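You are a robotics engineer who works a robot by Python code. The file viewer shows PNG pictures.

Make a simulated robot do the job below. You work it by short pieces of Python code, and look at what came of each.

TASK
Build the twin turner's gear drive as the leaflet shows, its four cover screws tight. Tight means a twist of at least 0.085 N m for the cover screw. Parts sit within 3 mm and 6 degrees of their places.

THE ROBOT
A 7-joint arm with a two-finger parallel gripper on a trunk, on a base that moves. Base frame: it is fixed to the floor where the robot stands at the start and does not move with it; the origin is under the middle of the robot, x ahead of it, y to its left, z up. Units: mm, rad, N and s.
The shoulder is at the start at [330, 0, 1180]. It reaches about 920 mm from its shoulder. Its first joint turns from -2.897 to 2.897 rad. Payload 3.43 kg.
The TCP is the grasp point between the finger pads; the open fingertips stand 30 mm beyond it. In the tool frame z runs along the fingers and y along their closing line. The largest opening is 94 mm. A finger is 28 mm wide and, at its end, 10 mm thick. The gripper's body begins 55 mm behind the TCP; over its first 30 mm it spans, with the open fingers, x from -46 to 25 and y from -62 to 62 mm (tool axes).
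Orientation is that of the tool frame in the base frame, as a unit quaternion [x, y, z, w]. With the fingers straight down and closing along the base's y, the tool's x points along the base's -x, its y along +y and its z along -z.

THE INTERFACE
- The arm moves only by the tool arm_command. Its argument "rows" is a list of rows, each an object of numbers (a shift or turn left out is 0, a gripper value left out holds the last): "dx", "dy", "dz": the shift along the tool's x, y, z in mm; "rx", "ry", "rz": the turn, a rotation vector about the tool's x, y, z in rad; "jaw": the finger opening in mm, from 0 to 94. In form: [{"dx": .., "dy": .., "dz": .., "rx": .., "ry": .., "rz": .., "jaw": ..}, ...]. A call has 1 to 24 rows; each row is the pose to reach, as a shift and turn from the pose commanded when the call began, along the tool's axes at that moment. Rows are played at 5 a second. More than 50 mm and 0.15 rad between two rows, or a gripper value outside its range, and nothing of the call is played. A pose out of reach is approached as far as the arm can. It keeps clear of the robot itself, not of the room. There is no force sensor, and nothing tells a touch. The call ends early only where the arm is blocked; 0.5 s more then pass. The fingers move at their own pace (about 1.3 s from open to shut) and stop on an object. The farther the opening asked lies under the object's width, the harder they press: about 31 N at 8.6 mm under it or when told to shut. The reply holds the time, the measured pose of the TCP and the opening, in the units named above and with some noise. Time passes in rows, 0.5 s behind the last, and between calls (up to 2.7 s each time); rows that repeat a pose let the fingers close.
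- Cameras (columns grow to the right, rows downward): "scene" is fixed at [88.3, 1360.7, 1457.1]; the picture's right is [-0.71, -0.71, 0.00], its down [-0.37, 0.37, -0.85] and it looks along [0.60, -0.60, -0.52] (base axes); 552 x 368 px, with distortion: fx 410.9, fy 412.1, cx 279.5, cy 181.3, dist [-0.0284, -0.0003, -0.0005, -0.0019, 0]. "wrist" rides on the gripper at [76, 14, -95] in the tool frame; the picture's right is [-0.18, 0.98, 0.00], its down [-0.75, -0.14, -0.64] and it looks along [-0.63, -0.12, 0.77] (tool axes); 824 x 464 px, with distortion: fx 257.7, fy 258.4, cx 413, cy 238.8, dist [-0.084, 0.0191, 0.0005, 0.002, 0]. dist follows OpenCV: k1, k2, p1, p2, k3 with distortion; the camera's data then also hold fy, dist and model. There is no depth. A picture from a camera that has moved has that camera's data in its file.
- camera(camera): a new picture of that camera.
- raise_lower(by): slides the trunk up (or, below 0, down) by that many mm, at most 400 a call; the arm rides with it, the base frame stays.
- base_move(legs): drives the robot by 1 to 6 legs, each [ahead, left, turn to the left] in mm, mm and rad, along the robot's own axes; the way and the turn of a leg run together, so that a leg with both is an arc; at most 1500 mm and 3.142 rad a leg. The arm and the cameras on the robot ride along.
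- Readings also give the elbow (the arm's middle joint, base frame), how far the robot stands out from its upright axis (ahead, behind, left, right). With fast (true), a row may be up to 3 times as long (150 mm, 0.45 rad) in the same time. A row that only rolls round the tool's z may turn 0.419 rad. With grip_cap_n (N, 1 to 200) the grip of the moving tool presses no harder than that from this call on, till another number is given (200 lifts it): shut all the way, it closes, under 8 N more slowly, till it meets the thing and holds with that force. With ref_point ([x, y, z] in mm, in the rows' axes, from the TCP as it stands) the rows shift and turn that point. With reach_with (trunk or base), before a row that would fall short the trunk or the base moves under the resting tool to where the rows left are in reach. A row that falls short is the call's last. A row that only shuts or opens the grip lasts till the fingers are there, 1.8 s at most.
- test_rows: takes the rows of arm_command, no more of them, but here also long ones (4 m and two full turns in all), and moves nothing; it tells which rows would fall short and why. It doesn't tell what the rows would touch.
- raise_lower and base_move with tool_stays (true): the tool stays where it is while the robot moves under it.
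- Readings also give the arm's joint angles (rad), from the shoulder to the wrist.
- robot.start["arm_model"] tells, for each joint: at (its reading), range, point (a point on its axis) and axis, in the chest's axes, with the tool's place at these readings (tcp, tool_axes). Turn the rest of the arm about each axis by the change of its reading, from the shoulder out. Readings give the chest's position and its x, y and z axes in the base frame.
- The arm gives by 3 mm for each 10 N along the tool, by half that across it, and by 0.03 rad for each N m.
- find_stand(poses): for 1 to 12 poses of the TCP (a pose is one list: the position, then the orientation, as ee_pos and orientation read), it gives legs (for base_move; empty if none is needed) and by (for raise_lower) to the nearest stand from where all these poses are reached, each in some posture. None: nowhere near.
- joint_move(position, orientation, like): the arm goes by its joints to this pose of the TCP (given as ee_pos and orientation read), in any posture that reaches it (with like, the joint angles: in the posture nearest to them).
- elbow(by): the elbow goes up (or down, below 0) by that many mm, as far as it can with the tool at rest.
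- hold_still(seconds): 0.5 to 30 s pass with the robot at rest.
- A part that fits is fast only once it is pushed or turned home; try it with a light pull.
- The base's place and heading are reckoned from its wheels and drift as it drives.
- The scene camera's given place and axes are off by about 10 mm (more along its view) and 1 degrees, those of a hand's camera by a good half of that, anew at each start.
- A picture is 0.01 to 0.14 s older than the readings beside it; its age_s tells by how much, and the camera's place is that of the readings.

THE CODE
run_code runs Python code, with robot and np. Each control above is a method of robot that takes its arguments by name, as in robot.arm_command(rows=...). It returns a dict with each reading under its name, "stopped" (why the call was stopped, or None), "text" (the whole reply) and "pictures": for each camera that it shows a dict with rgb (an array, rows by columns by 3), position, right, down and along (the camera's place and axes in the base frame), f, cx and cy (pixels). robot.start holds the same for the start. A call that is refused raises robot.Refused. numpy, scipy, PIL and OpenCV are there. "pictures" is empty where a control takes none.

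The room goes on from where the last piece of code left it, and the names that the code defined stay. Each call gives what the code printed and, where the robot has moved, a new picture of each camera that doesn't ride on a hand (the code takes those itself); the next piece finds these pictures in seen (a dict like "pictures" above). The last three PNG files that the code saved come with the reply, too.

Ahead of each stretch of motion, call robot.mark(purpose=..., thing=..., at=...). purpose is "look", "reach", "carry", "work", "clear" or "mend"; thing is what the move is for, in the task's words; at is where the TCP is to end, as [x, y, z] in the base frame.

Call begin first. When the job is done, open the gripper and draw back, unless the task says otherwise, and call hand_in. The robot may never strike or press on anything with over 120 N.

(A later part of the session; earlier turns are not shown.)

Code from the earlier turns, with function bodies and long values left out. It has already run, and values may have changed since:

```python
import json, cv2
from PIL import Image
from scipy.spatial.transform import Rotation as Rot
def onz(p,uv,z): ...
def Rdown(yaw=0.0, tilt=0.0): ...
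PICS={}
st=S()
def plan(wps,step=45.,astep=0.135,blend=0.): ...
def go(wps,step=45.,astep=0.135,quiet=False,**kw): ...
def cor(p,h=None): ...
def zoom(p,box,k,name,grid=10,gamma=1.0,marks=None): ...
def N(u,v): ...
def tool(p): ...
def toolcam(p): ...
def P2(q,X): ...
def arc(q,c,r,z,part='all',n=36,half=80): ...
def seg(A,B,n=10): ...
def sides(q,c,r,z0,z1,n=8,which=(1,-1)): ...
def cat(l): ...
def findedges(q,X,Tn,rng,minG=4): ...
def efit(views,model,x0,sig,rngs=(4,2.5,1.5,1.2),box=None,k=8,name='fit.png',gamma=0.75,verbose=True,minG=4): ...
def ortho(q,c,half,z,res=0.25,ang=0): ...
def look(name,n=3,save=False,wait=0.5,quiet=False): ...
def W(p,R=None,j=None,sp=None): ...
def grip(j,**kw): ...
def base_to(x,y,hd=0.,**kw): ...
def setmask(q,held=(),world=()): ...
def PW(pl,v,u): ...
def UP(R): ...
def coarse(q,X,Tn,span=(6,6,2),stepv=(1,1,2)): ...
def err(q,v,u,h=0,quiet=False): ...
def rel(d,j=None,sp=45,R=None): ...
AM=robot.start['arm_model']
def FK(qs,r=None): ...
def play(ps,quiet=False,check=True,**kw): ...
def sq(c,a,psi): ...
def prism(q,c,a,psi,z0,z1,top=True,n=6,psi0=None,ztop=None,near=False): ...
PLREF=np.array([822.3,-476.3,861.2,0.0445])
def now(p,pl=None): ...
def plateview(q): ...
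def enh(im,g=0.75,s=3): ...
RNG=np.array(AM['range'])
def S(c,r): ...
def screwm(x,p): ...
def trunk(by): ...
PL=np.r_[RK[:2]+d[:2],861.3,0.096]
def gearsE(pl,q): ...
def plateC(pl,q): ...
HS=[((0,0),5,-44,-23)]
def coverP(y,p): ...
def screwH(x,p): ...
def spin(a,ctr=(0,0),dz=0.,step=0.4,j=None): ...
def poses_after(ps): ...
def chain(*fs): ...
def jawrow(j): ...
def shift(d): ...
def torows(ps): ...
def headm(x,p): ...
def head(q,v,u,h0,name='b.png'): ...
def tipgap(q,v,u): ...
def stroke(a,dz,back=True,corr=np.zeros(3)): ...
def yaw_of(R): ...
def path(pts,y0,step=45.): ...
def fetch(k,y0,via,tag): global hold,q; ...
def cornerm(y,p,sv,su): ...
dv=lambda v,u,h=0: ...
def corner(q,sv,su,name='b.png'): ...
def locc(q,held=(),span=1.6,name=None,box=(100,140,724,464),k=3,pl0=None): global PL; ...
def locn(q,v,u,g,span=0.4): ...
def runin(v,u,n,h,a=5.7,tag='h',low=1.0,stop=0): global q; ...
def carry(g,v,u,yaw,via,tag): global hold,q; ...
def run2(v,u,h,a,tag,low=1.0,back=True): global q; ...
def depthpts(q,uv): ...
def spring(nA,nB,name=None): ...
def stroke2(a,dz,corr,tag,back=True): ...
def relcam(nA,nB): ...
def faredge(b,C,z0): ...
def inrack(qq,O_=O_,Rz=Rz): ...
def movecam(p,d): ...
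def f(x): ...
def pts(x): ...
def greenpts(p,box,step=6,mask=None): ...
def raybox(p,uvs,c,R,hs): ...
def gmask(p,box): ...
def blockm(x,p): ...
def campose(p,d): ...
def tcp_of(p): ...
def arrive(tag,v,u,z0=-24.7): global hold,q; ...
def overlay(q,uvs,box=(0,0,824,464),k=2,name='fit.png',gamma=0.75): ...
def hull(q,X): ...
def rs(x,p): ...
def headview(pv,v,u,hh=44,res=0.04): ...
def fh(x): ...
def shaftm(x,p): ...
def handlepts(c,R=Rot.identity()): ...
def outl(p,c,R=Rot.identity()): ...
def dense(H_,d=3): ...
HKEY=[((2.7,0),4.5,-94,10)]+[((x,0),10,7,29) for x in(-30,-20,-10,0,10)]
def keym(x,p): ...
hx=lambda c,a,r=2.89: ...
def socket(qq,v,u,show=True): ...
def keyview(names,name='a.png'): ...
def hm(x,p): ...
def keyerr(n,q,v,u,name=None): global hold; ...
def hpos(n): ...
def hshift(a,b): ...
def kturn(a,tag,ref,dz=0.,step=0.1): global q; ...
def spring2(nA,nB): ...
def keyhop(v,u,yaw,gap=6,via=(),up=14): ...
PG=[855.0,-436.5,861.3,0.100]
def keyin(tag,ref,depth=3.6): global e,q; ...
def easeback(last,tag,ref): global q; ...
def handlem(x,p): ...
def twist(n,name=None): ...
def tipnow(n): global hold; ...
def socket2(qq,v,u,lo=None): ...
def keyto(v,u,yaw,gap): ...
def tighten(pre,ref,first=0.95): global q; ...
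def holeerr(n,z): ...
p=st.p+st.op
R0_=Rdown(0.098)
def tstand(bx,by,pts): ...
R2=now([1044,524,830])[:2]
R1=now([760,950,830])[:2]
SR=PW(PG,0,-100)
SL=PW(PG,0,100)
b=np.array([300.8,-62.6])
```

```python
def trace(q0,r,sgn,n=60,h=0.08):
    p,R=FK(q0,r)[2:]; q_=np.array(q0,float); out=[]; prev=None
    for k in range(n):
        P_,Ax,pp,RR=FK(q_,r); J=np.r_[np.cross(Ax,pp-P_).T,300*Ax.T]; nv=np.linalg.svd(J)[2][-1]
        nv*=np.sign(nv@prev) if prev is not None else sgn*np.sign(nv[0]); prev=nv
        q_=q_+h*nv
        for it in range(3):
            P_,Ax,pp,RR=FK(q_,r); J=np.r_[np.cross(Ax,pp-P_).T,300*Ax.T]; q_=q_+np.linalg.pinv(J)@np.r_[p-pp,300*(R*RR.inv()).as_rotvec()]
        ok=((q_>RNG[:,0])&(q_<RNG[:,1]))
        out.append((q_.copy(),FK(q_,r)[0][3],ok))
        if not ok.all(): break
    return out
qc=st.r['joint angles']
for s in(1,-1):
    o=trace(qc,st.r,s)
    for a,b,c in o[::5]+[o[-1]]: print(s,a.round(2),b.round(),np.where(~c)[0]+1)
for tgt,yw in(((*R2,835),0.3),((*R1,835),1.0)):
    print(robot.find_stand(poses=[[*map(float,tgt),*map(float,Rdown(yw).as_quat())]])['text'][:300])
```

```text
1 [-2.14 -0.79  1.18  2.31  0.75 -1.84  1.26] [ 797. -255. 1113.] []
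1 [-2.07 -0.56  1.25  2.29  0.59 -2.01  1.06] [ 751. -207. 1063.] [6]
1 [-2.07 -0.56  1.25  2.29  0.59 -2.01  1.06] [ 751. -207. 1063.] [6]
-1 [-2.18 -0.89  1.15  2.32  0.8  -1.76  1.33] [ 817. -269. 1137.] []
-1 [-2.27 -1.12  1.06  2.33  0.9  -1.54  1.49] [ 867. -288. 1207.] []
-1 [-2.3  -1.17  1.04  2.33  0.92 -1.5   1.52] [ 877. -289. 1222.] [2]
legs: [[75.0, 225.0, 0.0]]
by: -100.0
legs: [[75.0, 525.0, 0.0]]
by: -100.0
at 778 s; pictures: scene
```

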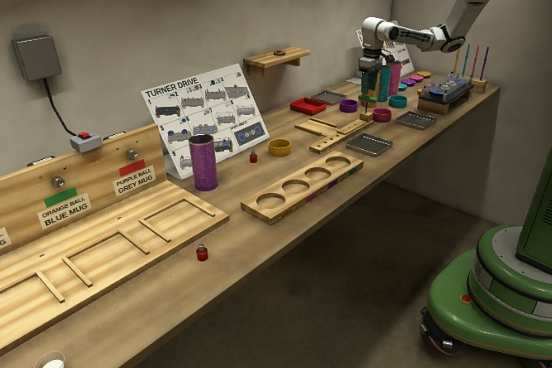

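```python
for b in((300,230),(300,260),(320,245),(280,250)):
    tstand(*b,[((980,b[1]+190,960),0.1),((*R2,900),0.1),((*R2,840),0.1),((*R2,840),0.8),((*R2,900),0.1),((960,300,990),0.1),((930,0,990),0.1),((*SL,975),0.1),((*SL,940),0.1),((*SL,940),-0.7)])
print([ (k,np.round(tool(PICS[k])[0]),PICS[k]['stand']) for k in PICS if tool(PICS[k])[0][1]>380][:40])
```

```text
(300, 230) would fall short: row 2, 3, 4, 5, 6 (row 2: joint 1 at its end (1 is at the shoulder); short by 60.0 mm and 0.0 rad; another posture of the arm reaches the last pose; with reach_with the robot looks for a place from which the rows are in reach)
(300, 260) would fall short: row 2, 3, 4, 5 (row 2: joint 1 at its end (1 is at the shoulder); short by 31.0 mm and 0.0 rad; another posture of the arm reaches the last pose; with reach_with the robot looks for a place from which the rows are in reach)
(320, 245) would fall short: row 2, 3, 4, 5 (row 2: joint 1 at its end (1 is at the shoulder); short by 39.0 mm and 0.0 rad; another posture of the arm reaches the last pose; with reach_with the robot looks for a place from which the rows are in reach)
(280, 250) would fall short: row 2, 3, 4, 5 (row 2: joint 1 at its end (1 is at the shoulder); short by 47.0 mm and 0.0 rad; another posture of the arm reaches the last pose; with reach_with the robot looks for a place from which the rows are in reach)
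[('v4', array([1098.,  563., 1029.]), 1), ('v5', array([ 999.,  590., 1000.]), 1), ('v6', array([929., 649., 959.]), 1), ('v7', array([896., 709., 889.]), 1), ('c1', array([ 859.,  560., 1029.]), 1), ('k1', array([ 803., 1013.,  974.]), 5), ('k2', array([ 769., 1119.,  881.]), 5), ('k3', array([ 768., 1122.,  832.]), 5), ('k4', array([ 813., 1011.,  985.]), 5), ('k8', array([ 735., 1163.,  965.]), 7), ('k9', array([ 707., 1243.,  881.]), 7), ('k10', array([ 708., 1244.,  833.]), 7), ('k11', array([ 780., 1132.,  986.]), 7), ('n1', array([896., 443., 938.]), 8), ('n3', array([914., 536., 843.]), 8), ('u3', array([1030.,  659.,  842.]), 9)]
at 778 s; pictures: scene
```

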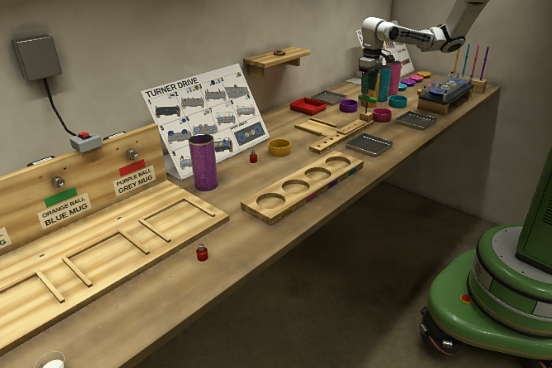

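```python
def tstand(bx,by,hd,pts,dz=0):
    b0=np.array([*st.r['robot x, y, heading'][:2],0]); h0=st.r['robot x, y, heading'][2]; Rr=Rot.from_euler('z',h0-hd); ps=[]
    for p,y in pts: ps.append((b0+Rr.apply(np.array(p,float)-[bx,by,dz]),Rr*Rdown(y),42))
    print((bx,by,hd),robot.test_rows(rows=torows(ps))['text'][:200])
for b in((300,175,0.2),(290,185,0.22),(300,210,0.12)):
    tstand(*b,[((*R2,900),0.1),((*R2,840),0.1),((*R2,840),0.8),((*R2,900),0.1),((980,300,990),0.1),((950,0,990),0.1),((*SL,975),0.1),((*SL,940),0.1),((*SL,940),-0.7)])
Image.fromarray(PICS['v5']['rgb']).rotate(180).resize((1648,928),Image.BICUBIC).save('a.png'); Image.fromarray(PICS['u3']['rgb']).rotate(180).resize((1648,928),Image.BICUBIC).save('b.png'); Image.fromarray(PICS['v4']['rgb']).rotate(180).resize((1648,928),Image.BICUBIC).save('c.png')
```

```text
(300, 175, 0.2) would fall short: row 2, 3, 4 (row 2: joint 1 at its end (1 is at the shoulder); short by 40.0 mm and 0.0 rad; another posture of the arm reaches the last pose; with reach_with the robot looks for a p
(290, 185, 0.22) every row is in reach
(300, 210, 0.12) would fall short: row 1, 2, 3, 4 (row 1: joint 1 at its end (1 is at the shoulder); short by 11.0 mm and 0.0 rad; another posture of the arm reaches the last pose; with reach_with the robot looks for
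at 778 s; pictures: scene, a.png, b.png, c.png
```

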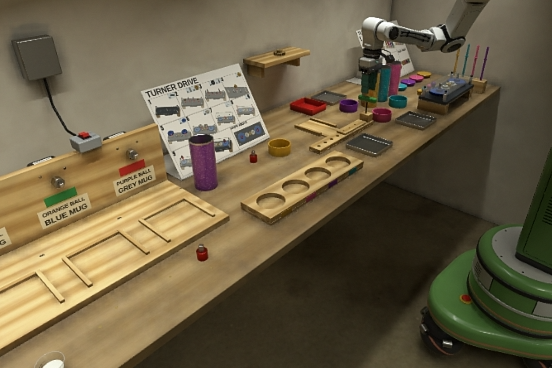

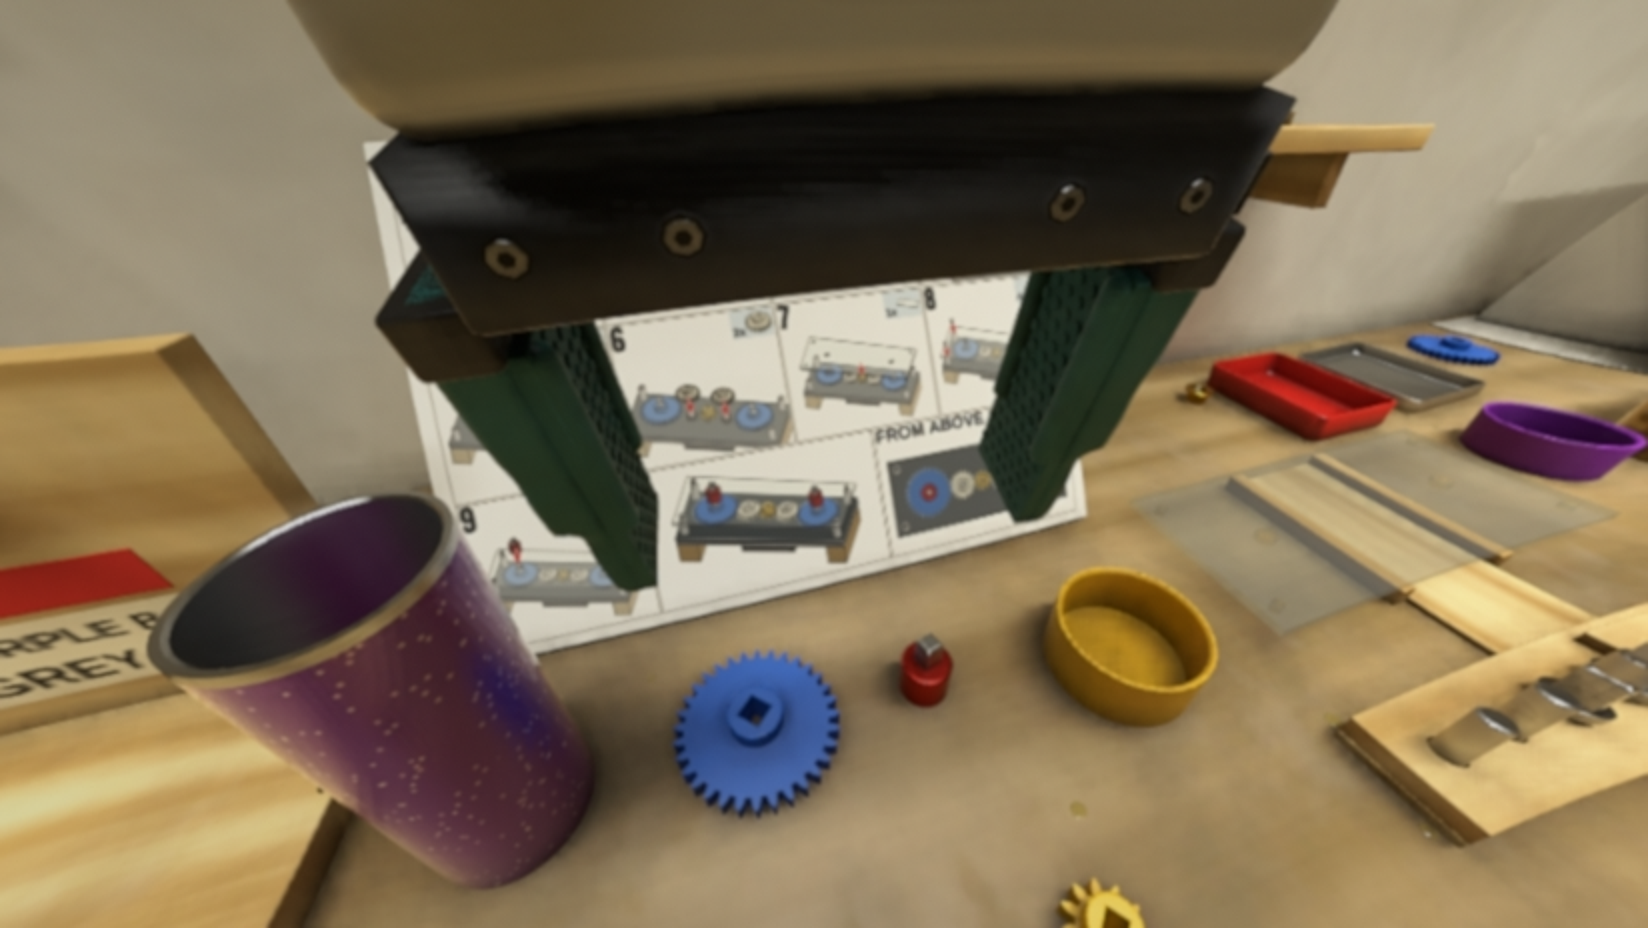

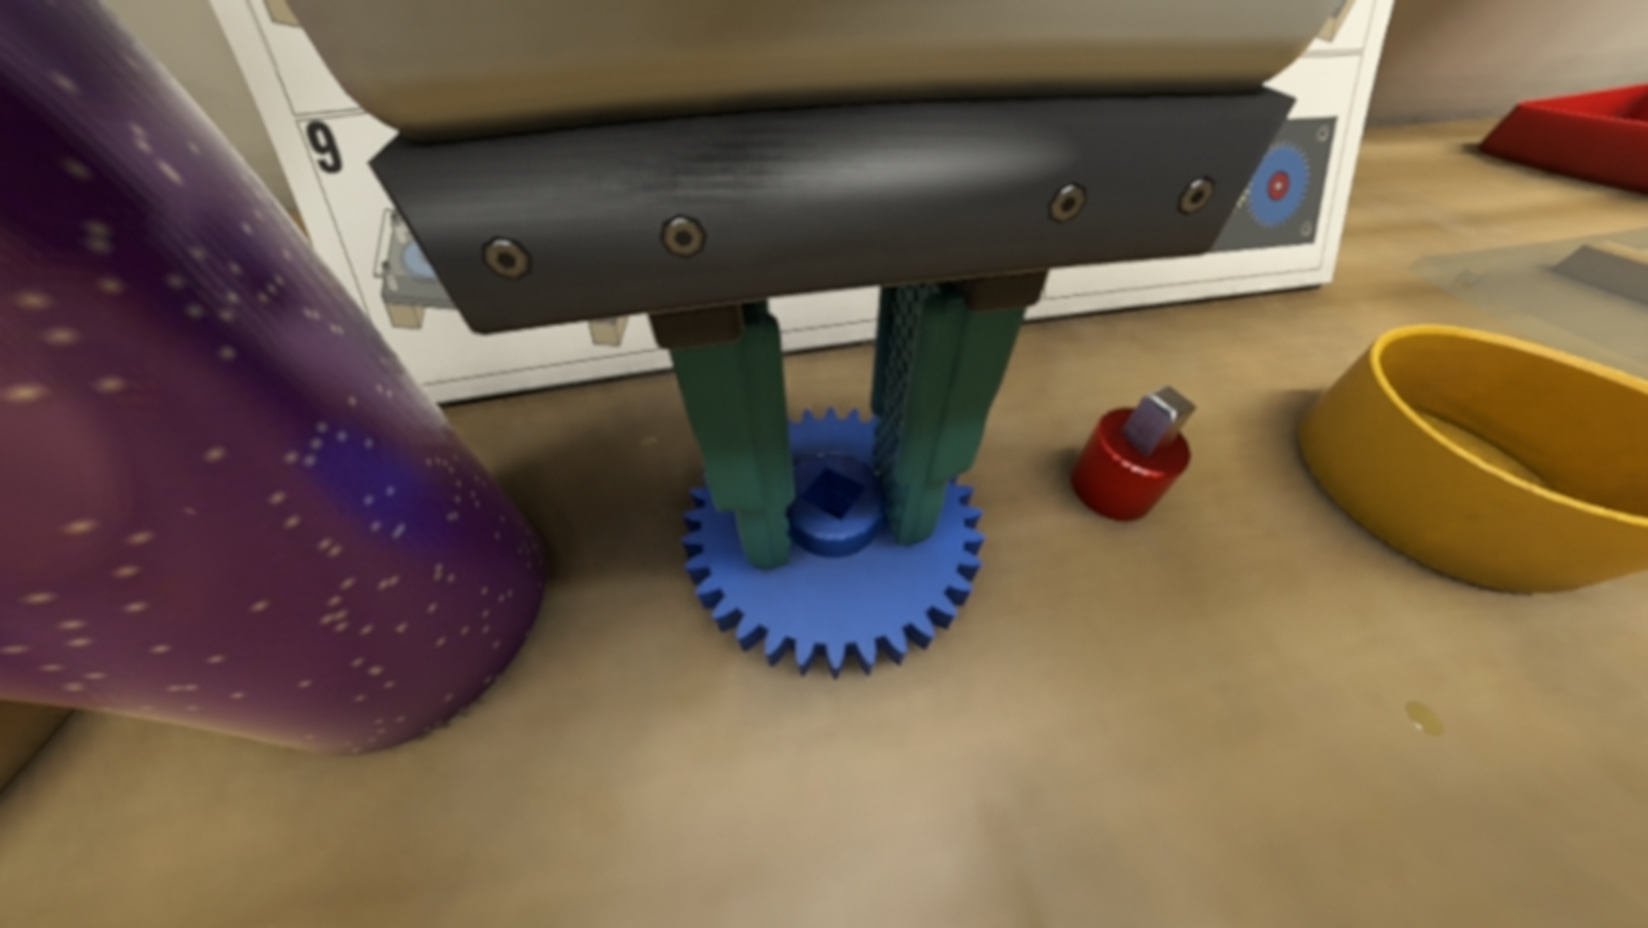

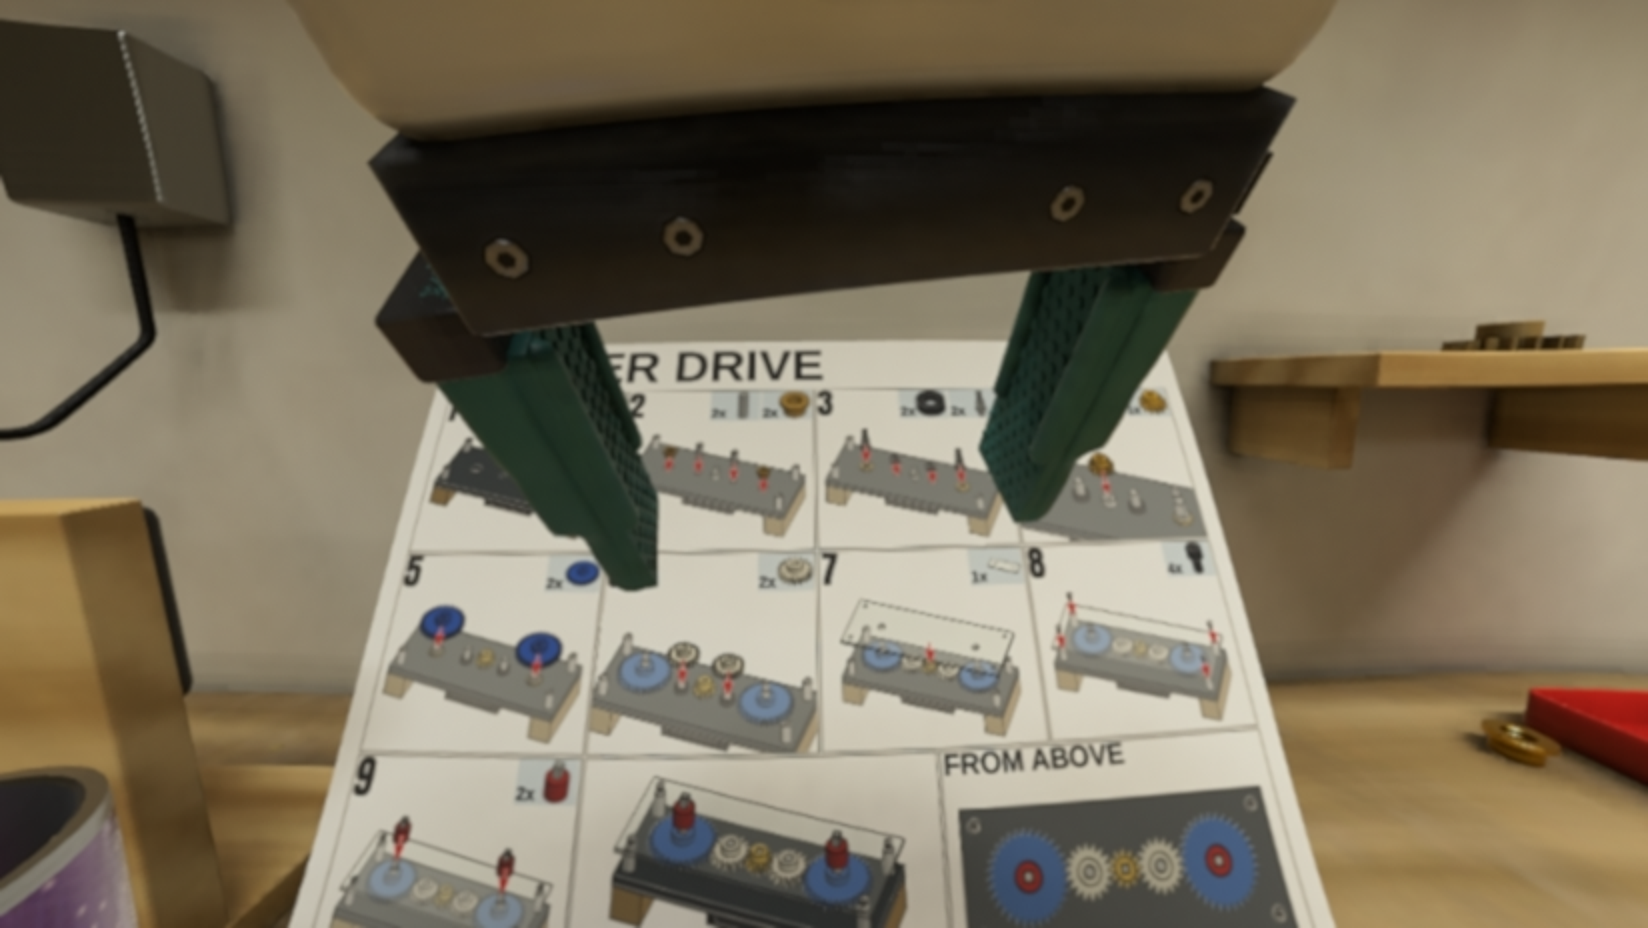

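```python
tstand(290,185,0.25,[((*R2,900),0.3),((*R2,840),0.3),((*R2,840),0.8),((*R2,900),0.1),((980,300,990),0.1),((950,0,990),0.1),((*SL,975),0.1),((*SL,940),0.1),((*SL,940),-0.7),((SL[0],SL[1]-20,985),0.1)])
robot.mark(purpose='reach',thing='red coupler',at=[float(R2[0]),float(R2[1]),843])
base_to(290,185,0.25)
st.op=np.zeros(3); st.oR=Rot.identity(); print(st.p,yaw_of(st.R))
go([W((R2[0]-30,R2[1]-25,935),Rdown(0.34),42,45),W((R2[0]-8,R2[1],895),Rdown(0.34),42,28)])
q=look('y0',n=10,save=True)
```

```text
(290, 185, 0.25) every row is in reach
t 780.3 tcp [867.5 445.9 972.7] err [ 3.76 -1.05  0.42] rerr(mrad) [-0.59  2.82  3.42] jaw 42.1 stop None
  q [-2.159, -0.838, 1.166, 2.314, 0.778, -1.805, 1.292] elbow [798.9, 113.9, 1128.7] base [259.2, 180.1, 0.247] trunk [-580.0, 30.0]
[863.74 446.95 972.28] 0.34429990041079017
t 782.3 tcp [1012.6  573.   894.9] err [ 0.79 -0.61 -0.1 ] rerr(mrad) [-0.34  1.97  3.78] jaw 42.1 stop None
  q [-2.765, -0.894, 1.531, 1.491, 0.899, -1.489, 1.065] elbow [868.7, 266.6, 1148.8] base [259.2, 180.1, 0.247] trunk [-580.0, 30.0]
y0 tool [1011.87  570.77  894.91] off [ 0.06 -2.85 -0.09] [0.   1.2  2.88] yaw/tilt [  0.21   1.19 342.88] jaw 42.1
at 783 s; pictures: scene, y0.png
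```

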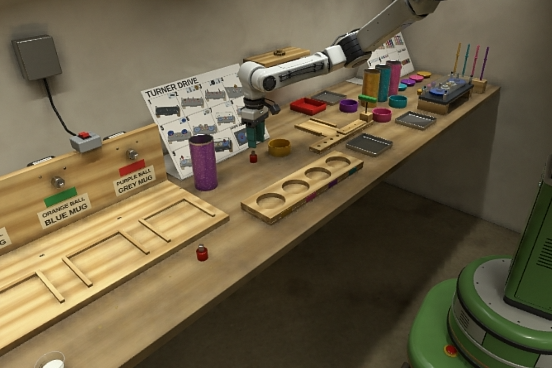

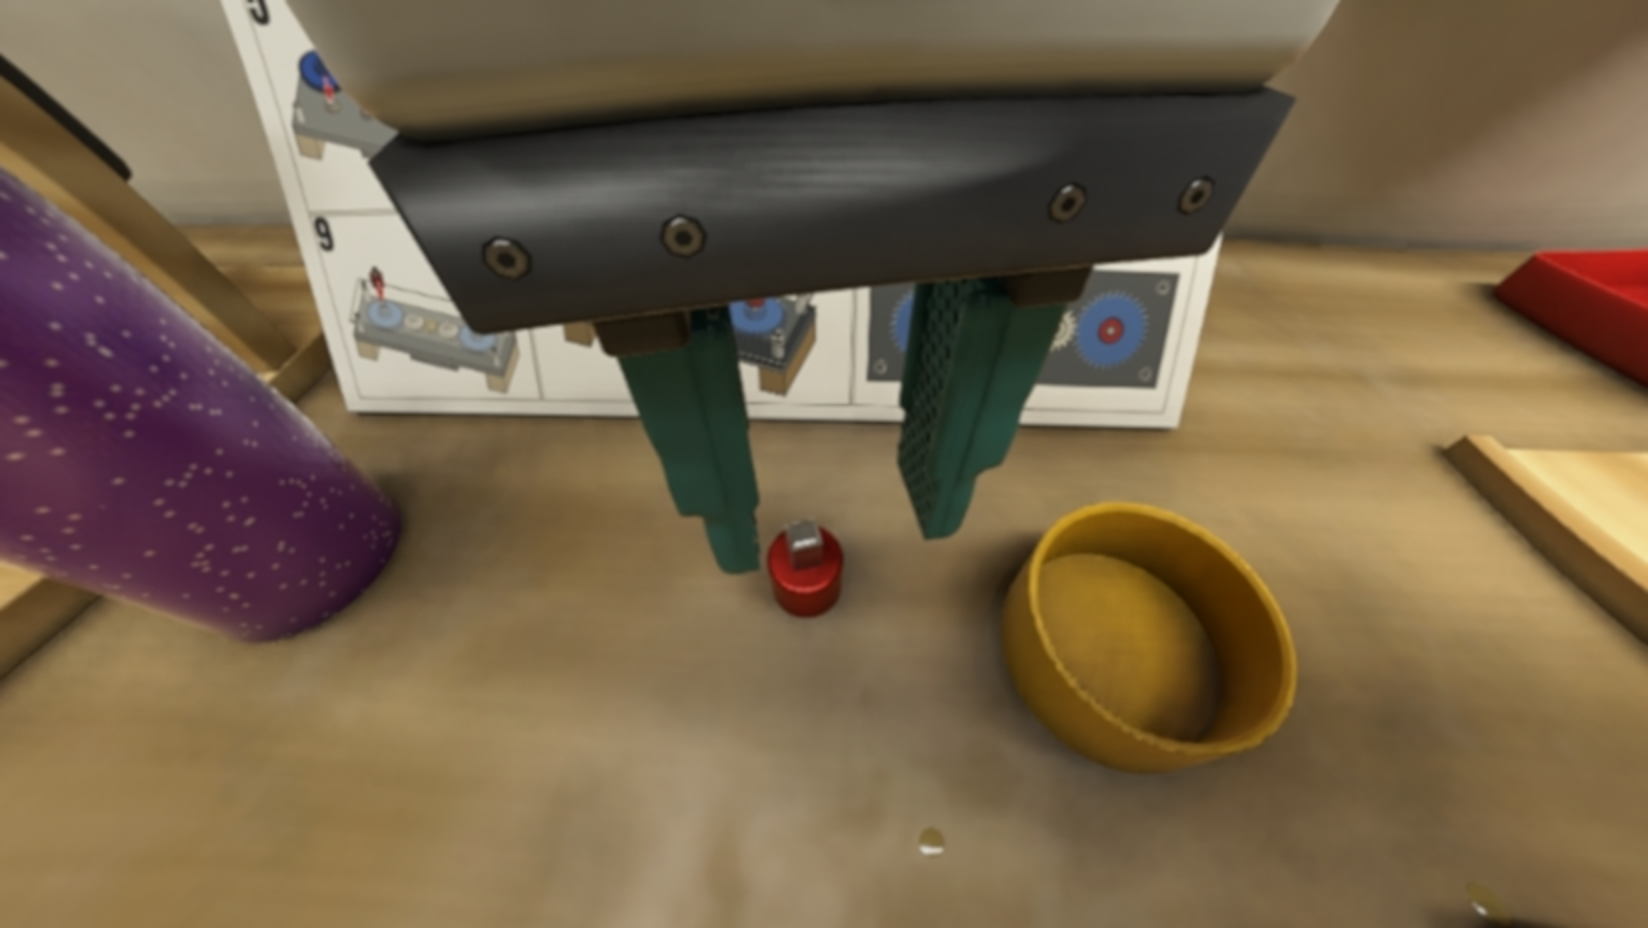

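```python
u3=cor('u3')
Image.fromarray(np.hstack([zoom('y0',(375,250,435,315),14,None,gamma=0.7),zoom('u3',(530,185,600,265),11,None,gamma=0.7)[:880][:].repeat(1,0)[:880]][0:1])).save('a.png'); zoom('u3',(530,185,605,265),12,'b.png',gamma=0.7);
```

```text
at 783 s; pictures: a.png, b.png
```

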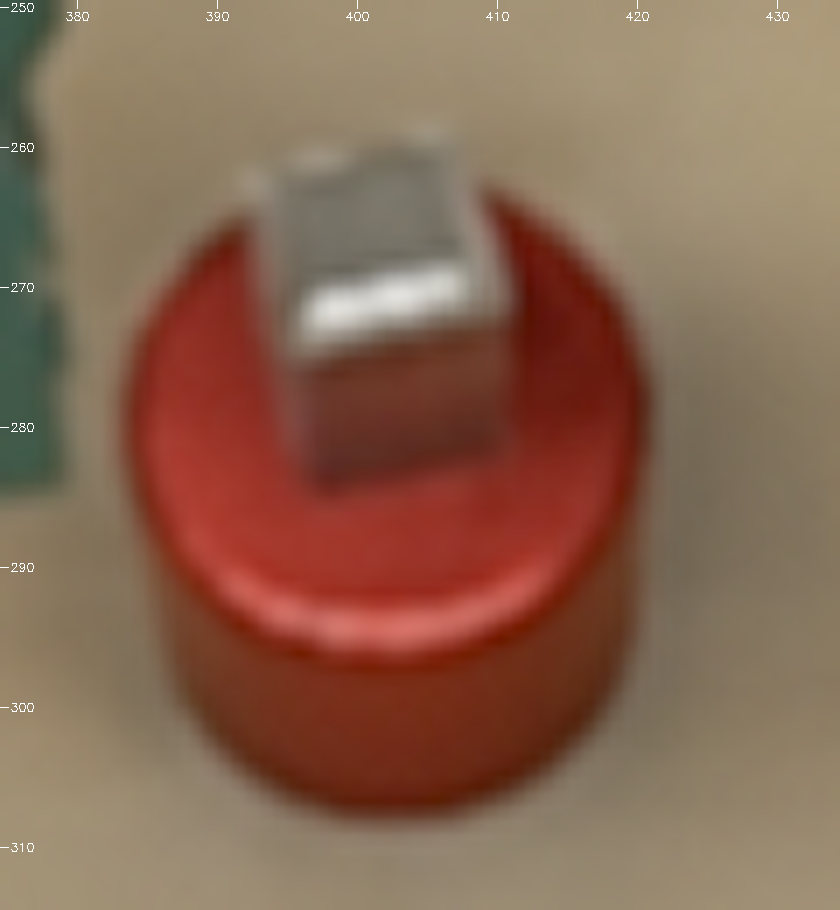

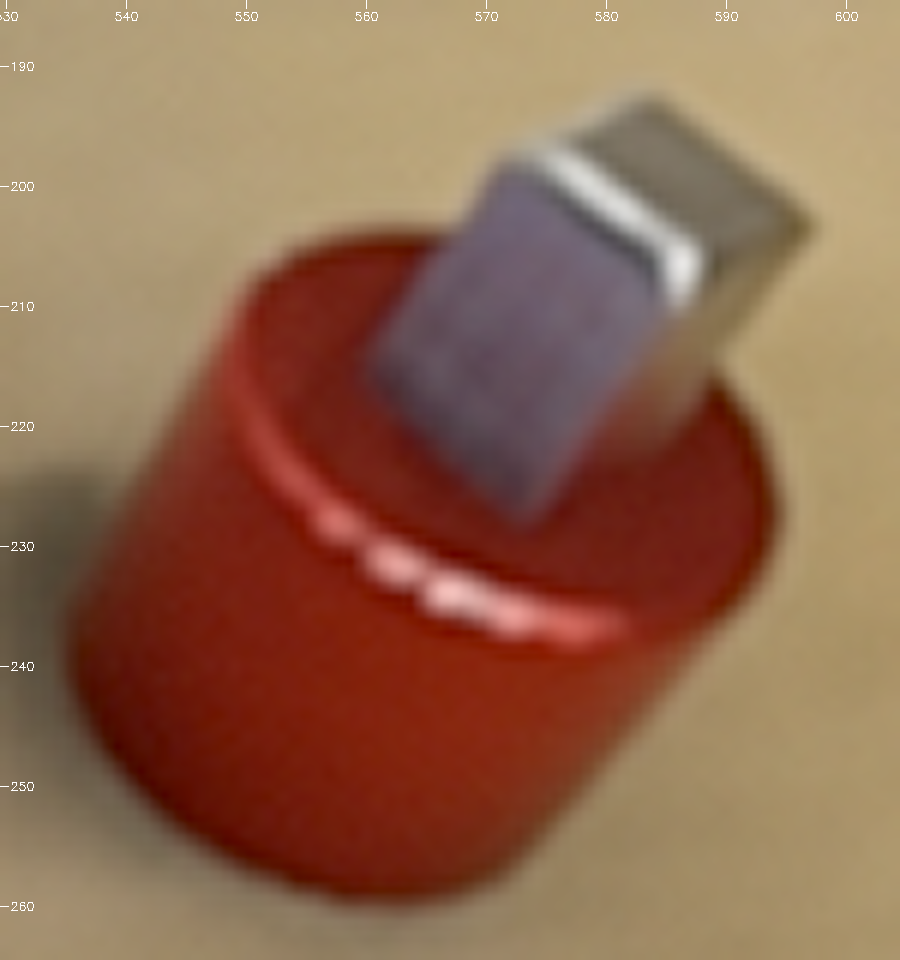

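```python
def coupler(c,z0,psi,dim,p,psi0=None,parts='bstq',cut=(38,95)):
    r,hb,a,ht=dim; o=[]
    if 'b' in parts: o.append(arc(p,c,r,z0+0.3,'near',n=30,half=75))
    if 's' in parts: o.append(sides(p,c,r,z0+3,z0+hb-2,n=6))
    if 't' in parts: o+=[arc(p,c,r,z0+hb-.4,(100,180-cut[0]),n=50),arc(p,c,r,z0+hb-.4,(-180+cut[0],-100),n=50)]
    if 'q' in parts:
        o.append(prism(p,c,a,psi,z0+hb+1.5,z0+ht-2,psi0=psi0,ztop=z0+ht-.4))
        C=sq(c,a,psi); C0=sq(c,a,psi if psi0 is None else psi0); oo=p['position'][:2]
        for k in range(4):
            m=(C0[k]+C0[(k+1)%4])/2; nrm=(m-np.array(c[:2])); nrm/=np.linalg.norm(nrm); dd=(oo-m)/np.linalg.norm(oo-m)
            if nrm@dd>0.3: A,B=C[k],C[(k+1)%4]; o.append(seg([*(A+.15*(B-A)),z0+hb],[*(A+.85*(B-A)),z0+hb],5))
    return cat(o)
c1=onz(q,N(402,279.5),826)[:2]; c2=onz(u3,N(571.5,220),826)[:2]; print(c1,c2,onz(q,N(401.5,266),843),onz(u3,N(585,200),843))
for nm,pp,cs,z in(('y0',q,[(397,285.3),(411,281.5)],826),('u3',u3,[(560,215.5),(573.5,228.5),(584.5,222)],826)):
    X=np.array([onz(pp,N(*c),z) for c in cs]); d=np.diff(X,axis=0); print(nm,np.arctan2(d[:,1],d[:,0])%(np.pi/2),np.linalg.norm(d,axis=1))
```

```text
[1015.89  580.52] [1033.56  570.9 ] [1016.47  580.46  843.  ] [1032.42  572.55  843.  ]
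y0 [0.45] [9.86]
u3 [0.3  0.39] [10.4   9.76]
at 783 s; pictures: none, as the robot has not moved
```

```python
qa=dict(q,id='a'); qb=dict(u3,id='b')
def cm(x,p): return coupler(x[:2],x[10],x[2],x[6:10],p,psi0=0.45) if p['id']=='a' else coupler(x[3:5],x[11],x[5],x[6:10],p,psi0=0.36,cut=(50,95))
x=efit([qa,qb],cm,[1016,580.5,0.45,1033.5,571,0.36,12.2,25.5,5,42,800.5,800.5],[2,2,.1,2,2,.1,1,3,.5,3,.7,.7],rngs=(3,2,1.5,1.2),name='a.png',k=11,minG=3)
DIM=x[6:10].copy(); CP=np.r_[x[:2],x[10],x[2]]
```

```text
fit [1018.23  580.94    0.45 1035.64  568.53    0.31   13.11   23.24    4.87
   38.81  800.73  800.74] sd [0.29 0.08 0.03 0.31 0.38 0.03 0.06 0.19 0.07 0.21 0.59 0.48] med px 0.11 n 119 / 122
at 783 s; pictures: a.png
```

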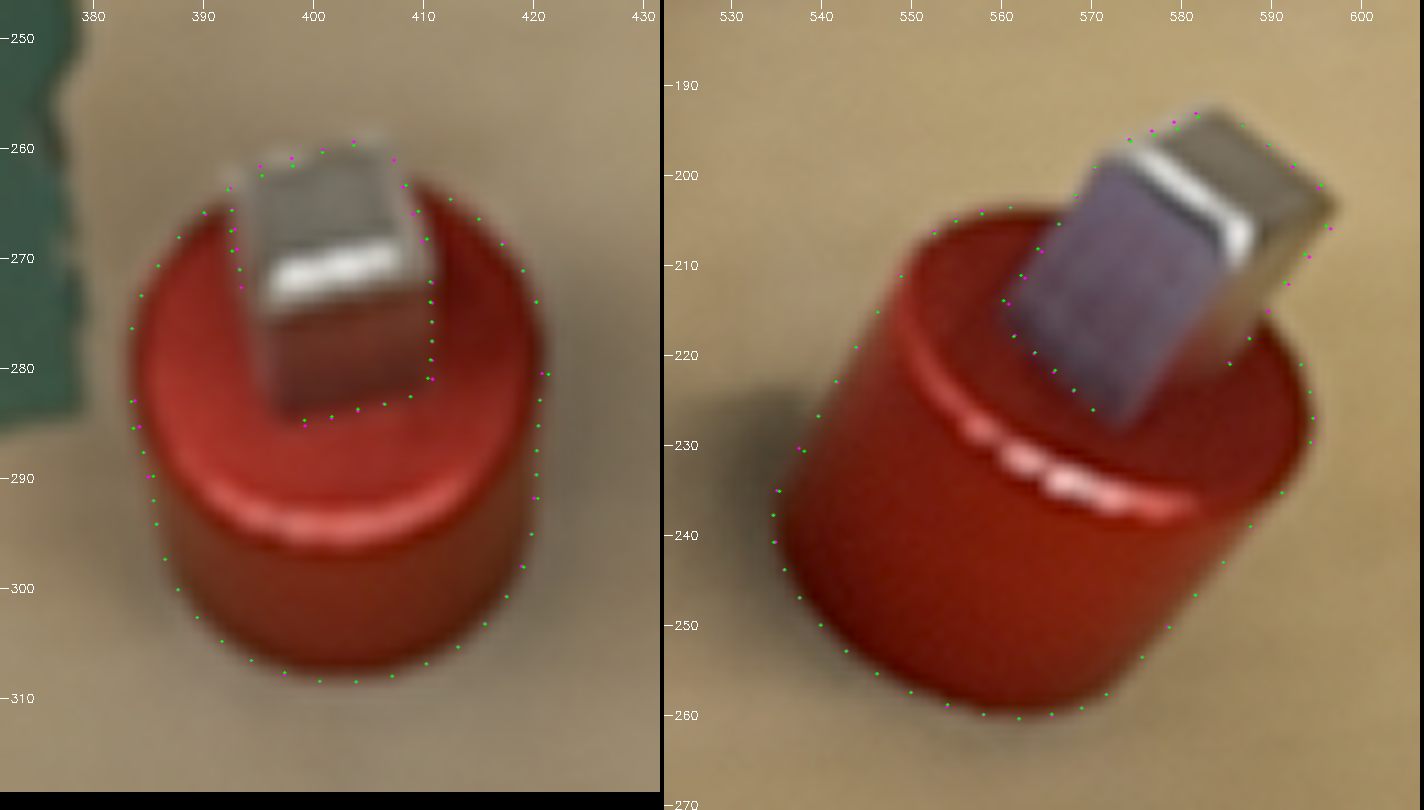

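```python
T=np.array([CP[0],CP[1],CP[2]+39.6]); Rv=Rdown(0.40)
go([W(T+[0,0,30],Rv,40,14),W(T+[0,0,8],Rv,40,12),W(T,Rv,40,8)],quiet=True); print(st.r['joint angles'])
q=look('y1',n=10,wait=0)
def cfit(n,x0,sig,parts='bstq',name='a.png',rngs=(3,2,1.5,1.2)):
    t=toolcam(n); t['mask']=fingermask(n)
    return efit([t],lambda x,p:coupler(x[:2],x[2],x[3],DIM,p,psi0=x0[3],parts=parts),x0,sig,rngs=rngs,name=name,k=11,minG=3)
def fingermask(n):
    t=toolcam(n); m=np.full((464,824),255,np.uint8); j=PICS[n]['jaw']/2
    for y0,y1,z0,z1,w in((j-0.7,j+11.5,-30.5,0,14.5),(j-2.7,j+19,-14,55,17)):
        cv2.fillConvexPoly(m,hull(t,[(a*w,y,z) for a in(-1,1) for y in(y0,y1) for z in(z0,z1)]),0)
    cv2.fillConvexPoly(m,hull(t,[(a,-y,z) for a in(-15,-12) for y in(j,j+12) for z in(-30.5,20)]),0)
    return m
g=UP(st.tR).inv().apply(CP[:3]-st.tp); xh=cfit('y1',[*g,CP[3]-yaw_of(st.tR)],[2,2,1,.05])
```

```text
[-2.861, -0.904, 1.459, 1.286, 0.939, -1.316, 0.979]
y1 tool [1018.98  580.54  840.31] off [ 0.81 -3.24 -0.11] [-7.25 -0.45  4.61] yaw/tilt [ -7.49  -0.19 401.73] jaw 40.2
fit [  0.02   2.65 -39.55  -0.  ] sd [0.19 0.06 0.28 0.02] med px 0.16 n 51 / 62
at 785 s; pictures: scene, a.png
```

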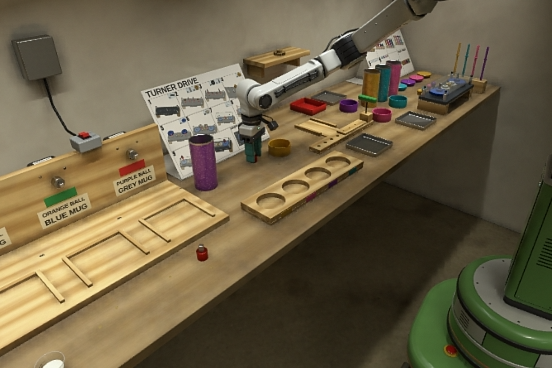

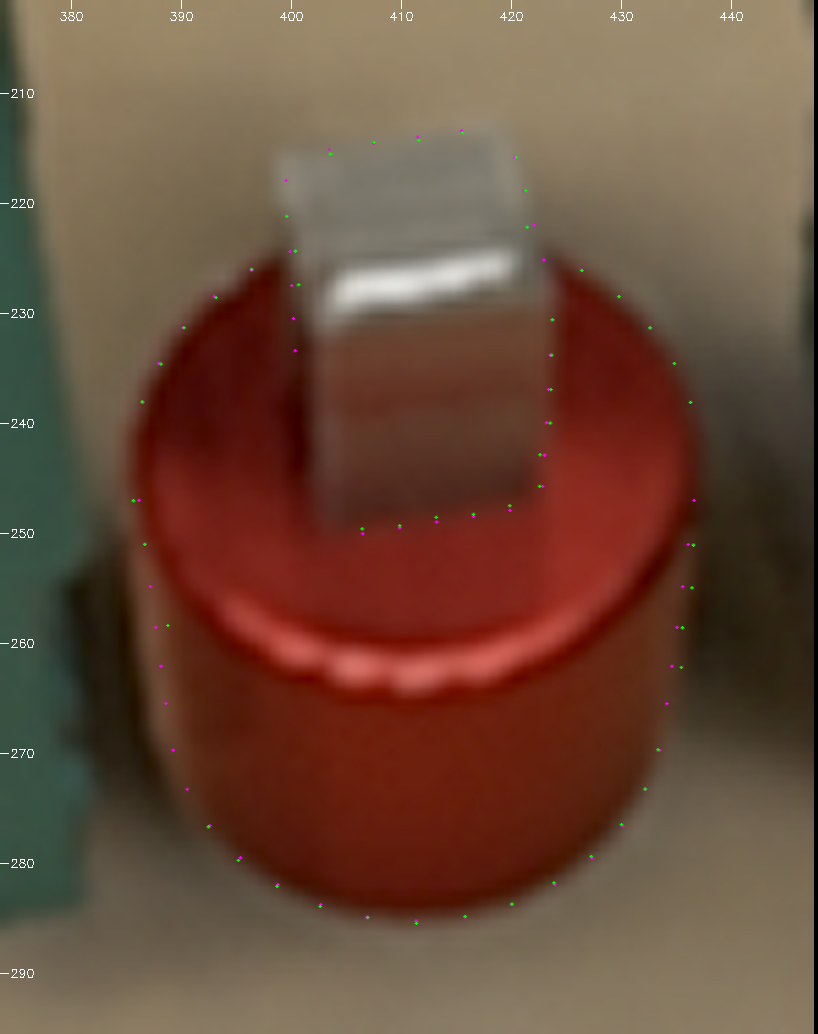

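```python
w=rel(UP(st.tR).apply([-0.1,2.5,0])*[1,1,0],sp=3); tt=robot.test_rows(rows=torows(plan([w],45.,0.135)))['text']; print(tt)
if 'every row' in tt: go([w],quiet=True)
grip(0,quiet=True); print(st.r['grip_width'])
q=look('y2',n=12,wait=0); xh=cfit('y2',[0.1,-0.1,-39.55,0.02],[1.5,.3,.3,.05])
```

```text
would fall short: row 1 (row 1: joint 1 at its end (1 is at the shoulder); short by 5.0 mm and 0.0 rad; another posture of the arm reaches the last pose; with reach_with the robot looks for a place from which the rows are in reach)
26.1
y2 tool [1019.05  580.78  839.99] off [ 0.88 -3.01 -0.43] [-6.91 -0.13  4.63] yaw/tilt [ -7.08   0.06 401.74] jaw 26.1
fit [ -0.12  -0.21 -39.35   0.02] sd [0.15 0.07 0.22 0.02] med px 0.21 n 45 / 62
at 786 s; pictures: scene, a.png
```

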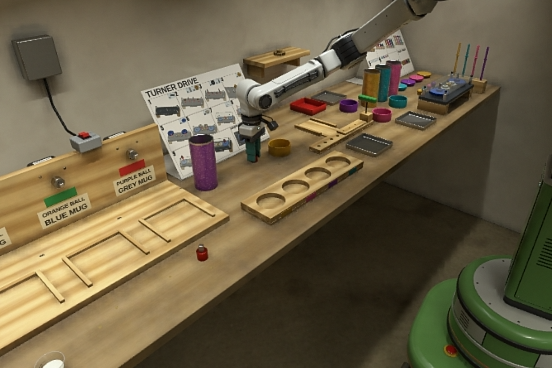

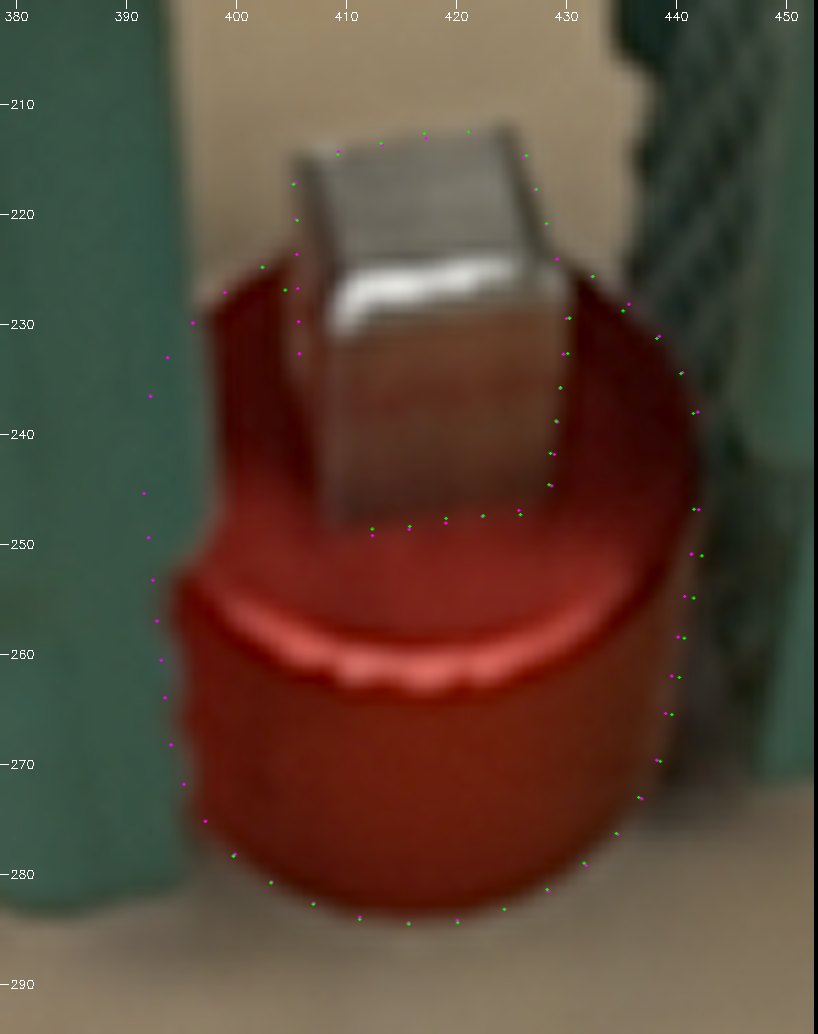

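```python
hold=xh[:3].copy(); hpsi=xh[3]
def pv_of(n,held,pl):
    qq=cor(n); locc(qq,held,pl0=pl); return plateview(qq)
VL=[pv_of('ra3',HS,[856.2,-437.5,860.5,0.0995]),pv_of('p',HS,[854.7,-436.7,859.8,0.1]),pv_of('t0',HKEY,[855.8,-435.8,861.6,0.1]),pv_of('t8',HKEY,[854,-436.4,861.3,0.099])]
VR=[pv_of('v0',HKEY,[854.9,-437.1,860.8,0.098]),pv_of('v1',HKEY,[856,-436.2,860.5,0.098]),pv_of('l',HS,[854.1,-436.7,861.5,0.099]),pv_of('w1',HKEY,[854.6,-437.5,860,0.0995])]
def topview(pv,u):
    im=enh(ortho(pv,np.array([0.,u]),9,57,res=0.04),0.8,10).copy(); m=im.shape[0]/2
    for C in sq((0,0),3.7,0): cv2.circle(im,(int(m-C[1]/.04),int(m-C[0]/.04)),3,(255,0,255),-1)
    cv2.circle(im,(int(m),int(m)),2,(255,0,255),-1); return im
Image.fromarray(np.vstack([np.hstack([topview(p_,100) for p_ in VL]),np.hstack([topview(p_,-100) for p_ in VR])])).save('a.png')
```

```text
plate [ 856.64 -437.18  859.99] yaw 0.1006 tilt [2.06 4.05] n 140 score 105 med 0.17
plate [ 854.68 -436.71  859.8 ] yaw 0.1006 tilt [-1.59  0.75] n 137 score 105 med 0.17
plate [ 855.88 -435.91  862.06] yaw 0.1012 tilt [-6.34  4.39] n 379 score 279 med 0.20
plate [ 853.99 -436.36  861.22] yaw 0.0991 tilt [-4.8   1.93] n 332 score 229 med 0.20
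plate [ 854.87 -437.09  861.05] yaw 0.0982 tilt [-3.57 -3.17] n 316 score 229 med 0.20
plate [ 855.98 -436.19  860.48] yaw 0.0985 tilt [-5.72  0.66] n 394 score 287 med 0.20
plate [ 854.13 -436.73  861.45] yaw 0.0988 tilt [-4.54 -2.85] n 323 score 234 med 0.20
plate [ 854.62 -437.5   859.94] yaw 0.0995 tilt [-1.45  2.14] n 307 score 238 med 0.20
at 786 s; pictures: a.png
```

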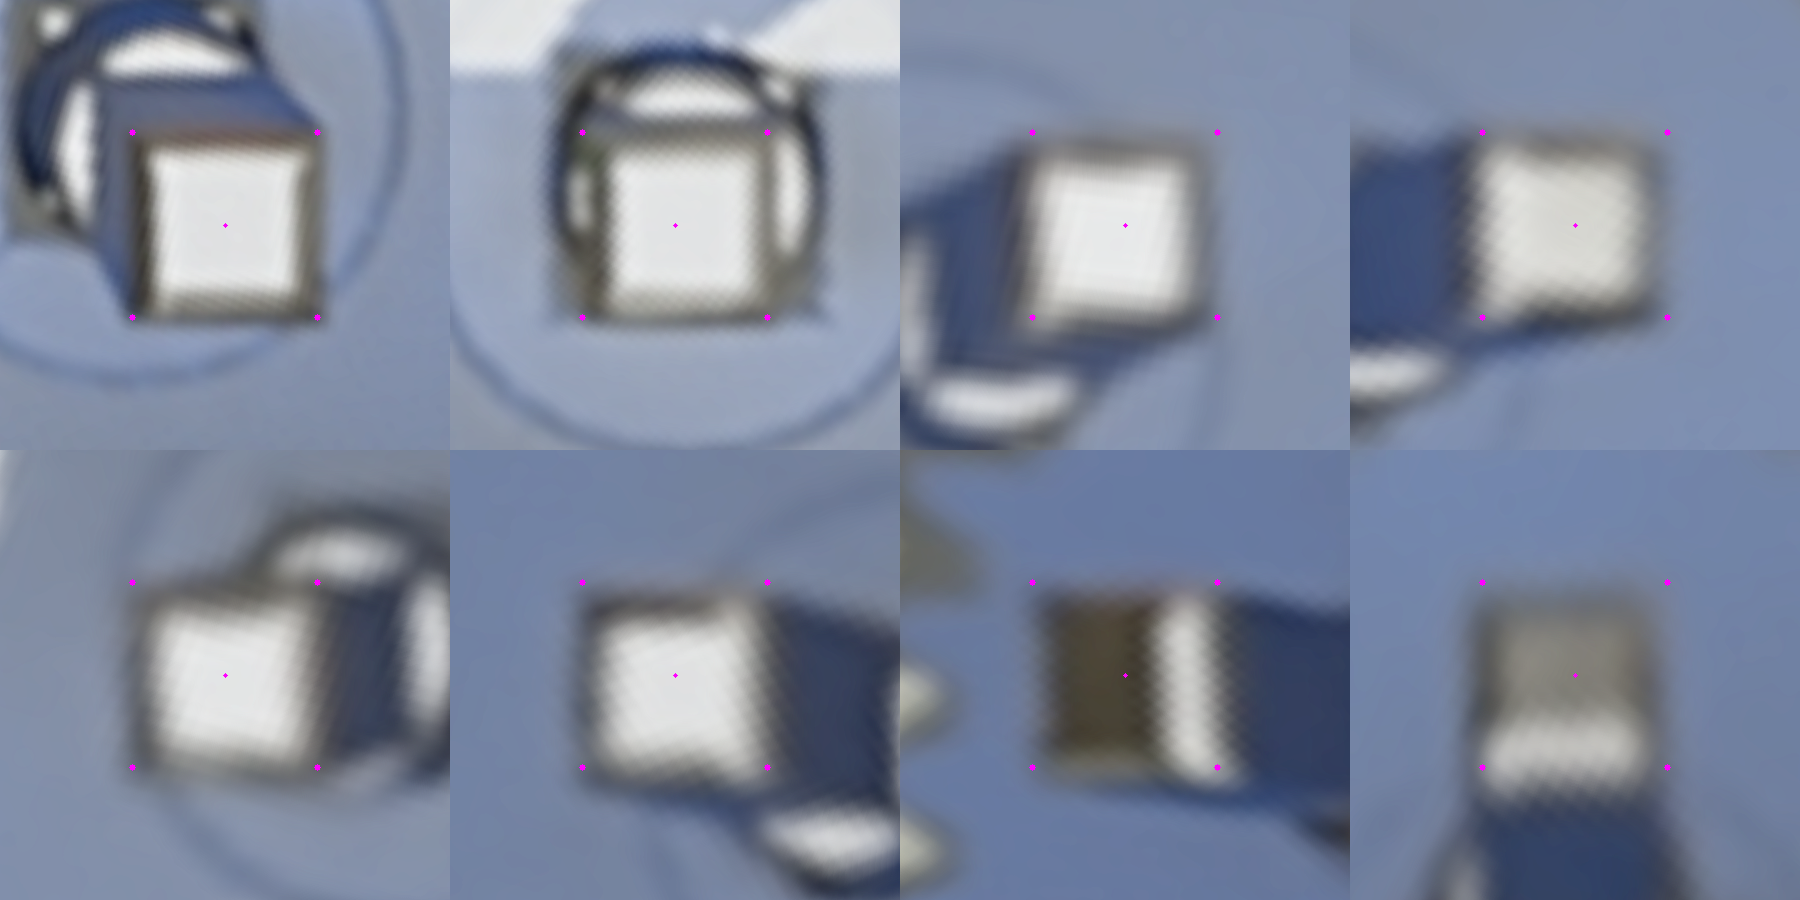

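```python
p=st.p+st.op; y0=yaw_of(st.oR*st.R)
via=[(p+[0,-1,12],y0,0,6),(p+[-4,-16,50],y0,0,25),((1000,470,950),0.3,0,45),((975,280,995),0.15,0,45),((940,0,1000),0.08,0,45),((SL[0]+8,SL[1]+35,1000),0.08,0,45),((SL[0],SL[1],990),0.08,0,22)]
ps=path(via+[((SL[0],SL[1]-12,985),0.08,0,45),((SL[0],SL[1]-12,935),0.08,0,45)],y0); print(len(ps)); tt=robot.test_rows(rows=torows(ps[1::2]+[ps[-1]]))['text']; print(tt)
```

```text
32
every row is in reach
at 786 s; pictures: scene
```

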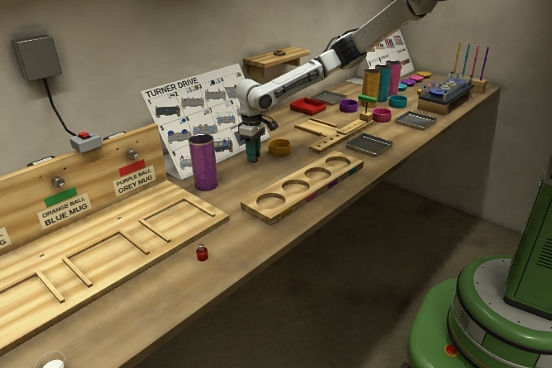

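```python
robot.mark(purpose='carry',thing='red coupler',at=[float(SL[0]),float(SL[1]),943])
play(path(via,y0)); q=look('z0',n=10,wait=0)
HC=[((0,0),14,-40,-15),((0,0),8,-16,0)]
def locbig(q,held,pl0,span=(14,14,2)):
    setmask(q,held,()); best=None
    for dy in(-.02,-.01,0,.01,.02):
        pl=np.array(pl0,float); c=st.tp[:2]; pl[:2]=c+Rot.from_euler('z',dy).apply([*(pl[:2]-c),0])[:2]; pl[3]+=dy
        X,Tn=plateC(pl,q); d=coarse(q,X,Tn,span=span); pl[:3]+=d
        X,Tn=plateC(pl,q); E=findedges(q,X,Tn,1.5,2.5); r=((P2(q,X)-E[0])*E[1]).sum(1); sc=(np.sqrt(E[2])*np.exp(-r**2/.6)).sum(); print(dy,d,round(sc))
        if best is None or sc>best[0]: best=(sc,pl)
    locc(q,held,pl0=best[1],name='a.png')
locbig(q,HC,PG); err(q,0,100,57); xh=cfit('z0',[*hold,hpsi],[.5,.3,.3,.03],name='b.png')
```

```text
t 792.9 tcp [ 849.7 -335.6  991.1] err [ 5.56 -1.61  0.67] rerr(mrad) [-4.91 -0.06  4.66] jaw 26.1 stop None
  q [-1.403, -1.082, 1.943, 0.946, 0.97, -1.559, -0.71] elbow [637.8, -66.7, 1223.0] base [259.2, 180.1, 0.247] trunk [-580.0, 30.0]
z0 tool [ 847.74 -335.37  990.74] off [ 3.61 -1.38  0.31] [-3.9   0.32  6.26] yaw/tilt [ 3.02  0.34 81.64] jaw 26.1
-0.02 [2. 3. 2.] 131
-0.01 [1. 2. 0.] 156
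0 [0. 3. 2.] 238
0.01 [0. 2. 0.] 237
0.02 [ 0.  1. -2.] 154
plate [ 855.9  -433.44  862.79] yaw 0.1048 tilt [-0.76  2.96] n 351 score 258 med 0.17
part-target [ 2.66 -1.37 31.82]
fit [  0.06  -0.08 -39.38   0.05] sd [0.14 0.07 0.2  0.02] med px 0.13 n 46 / 62
at 793 s; pictures: scene, a.png, b.png
```

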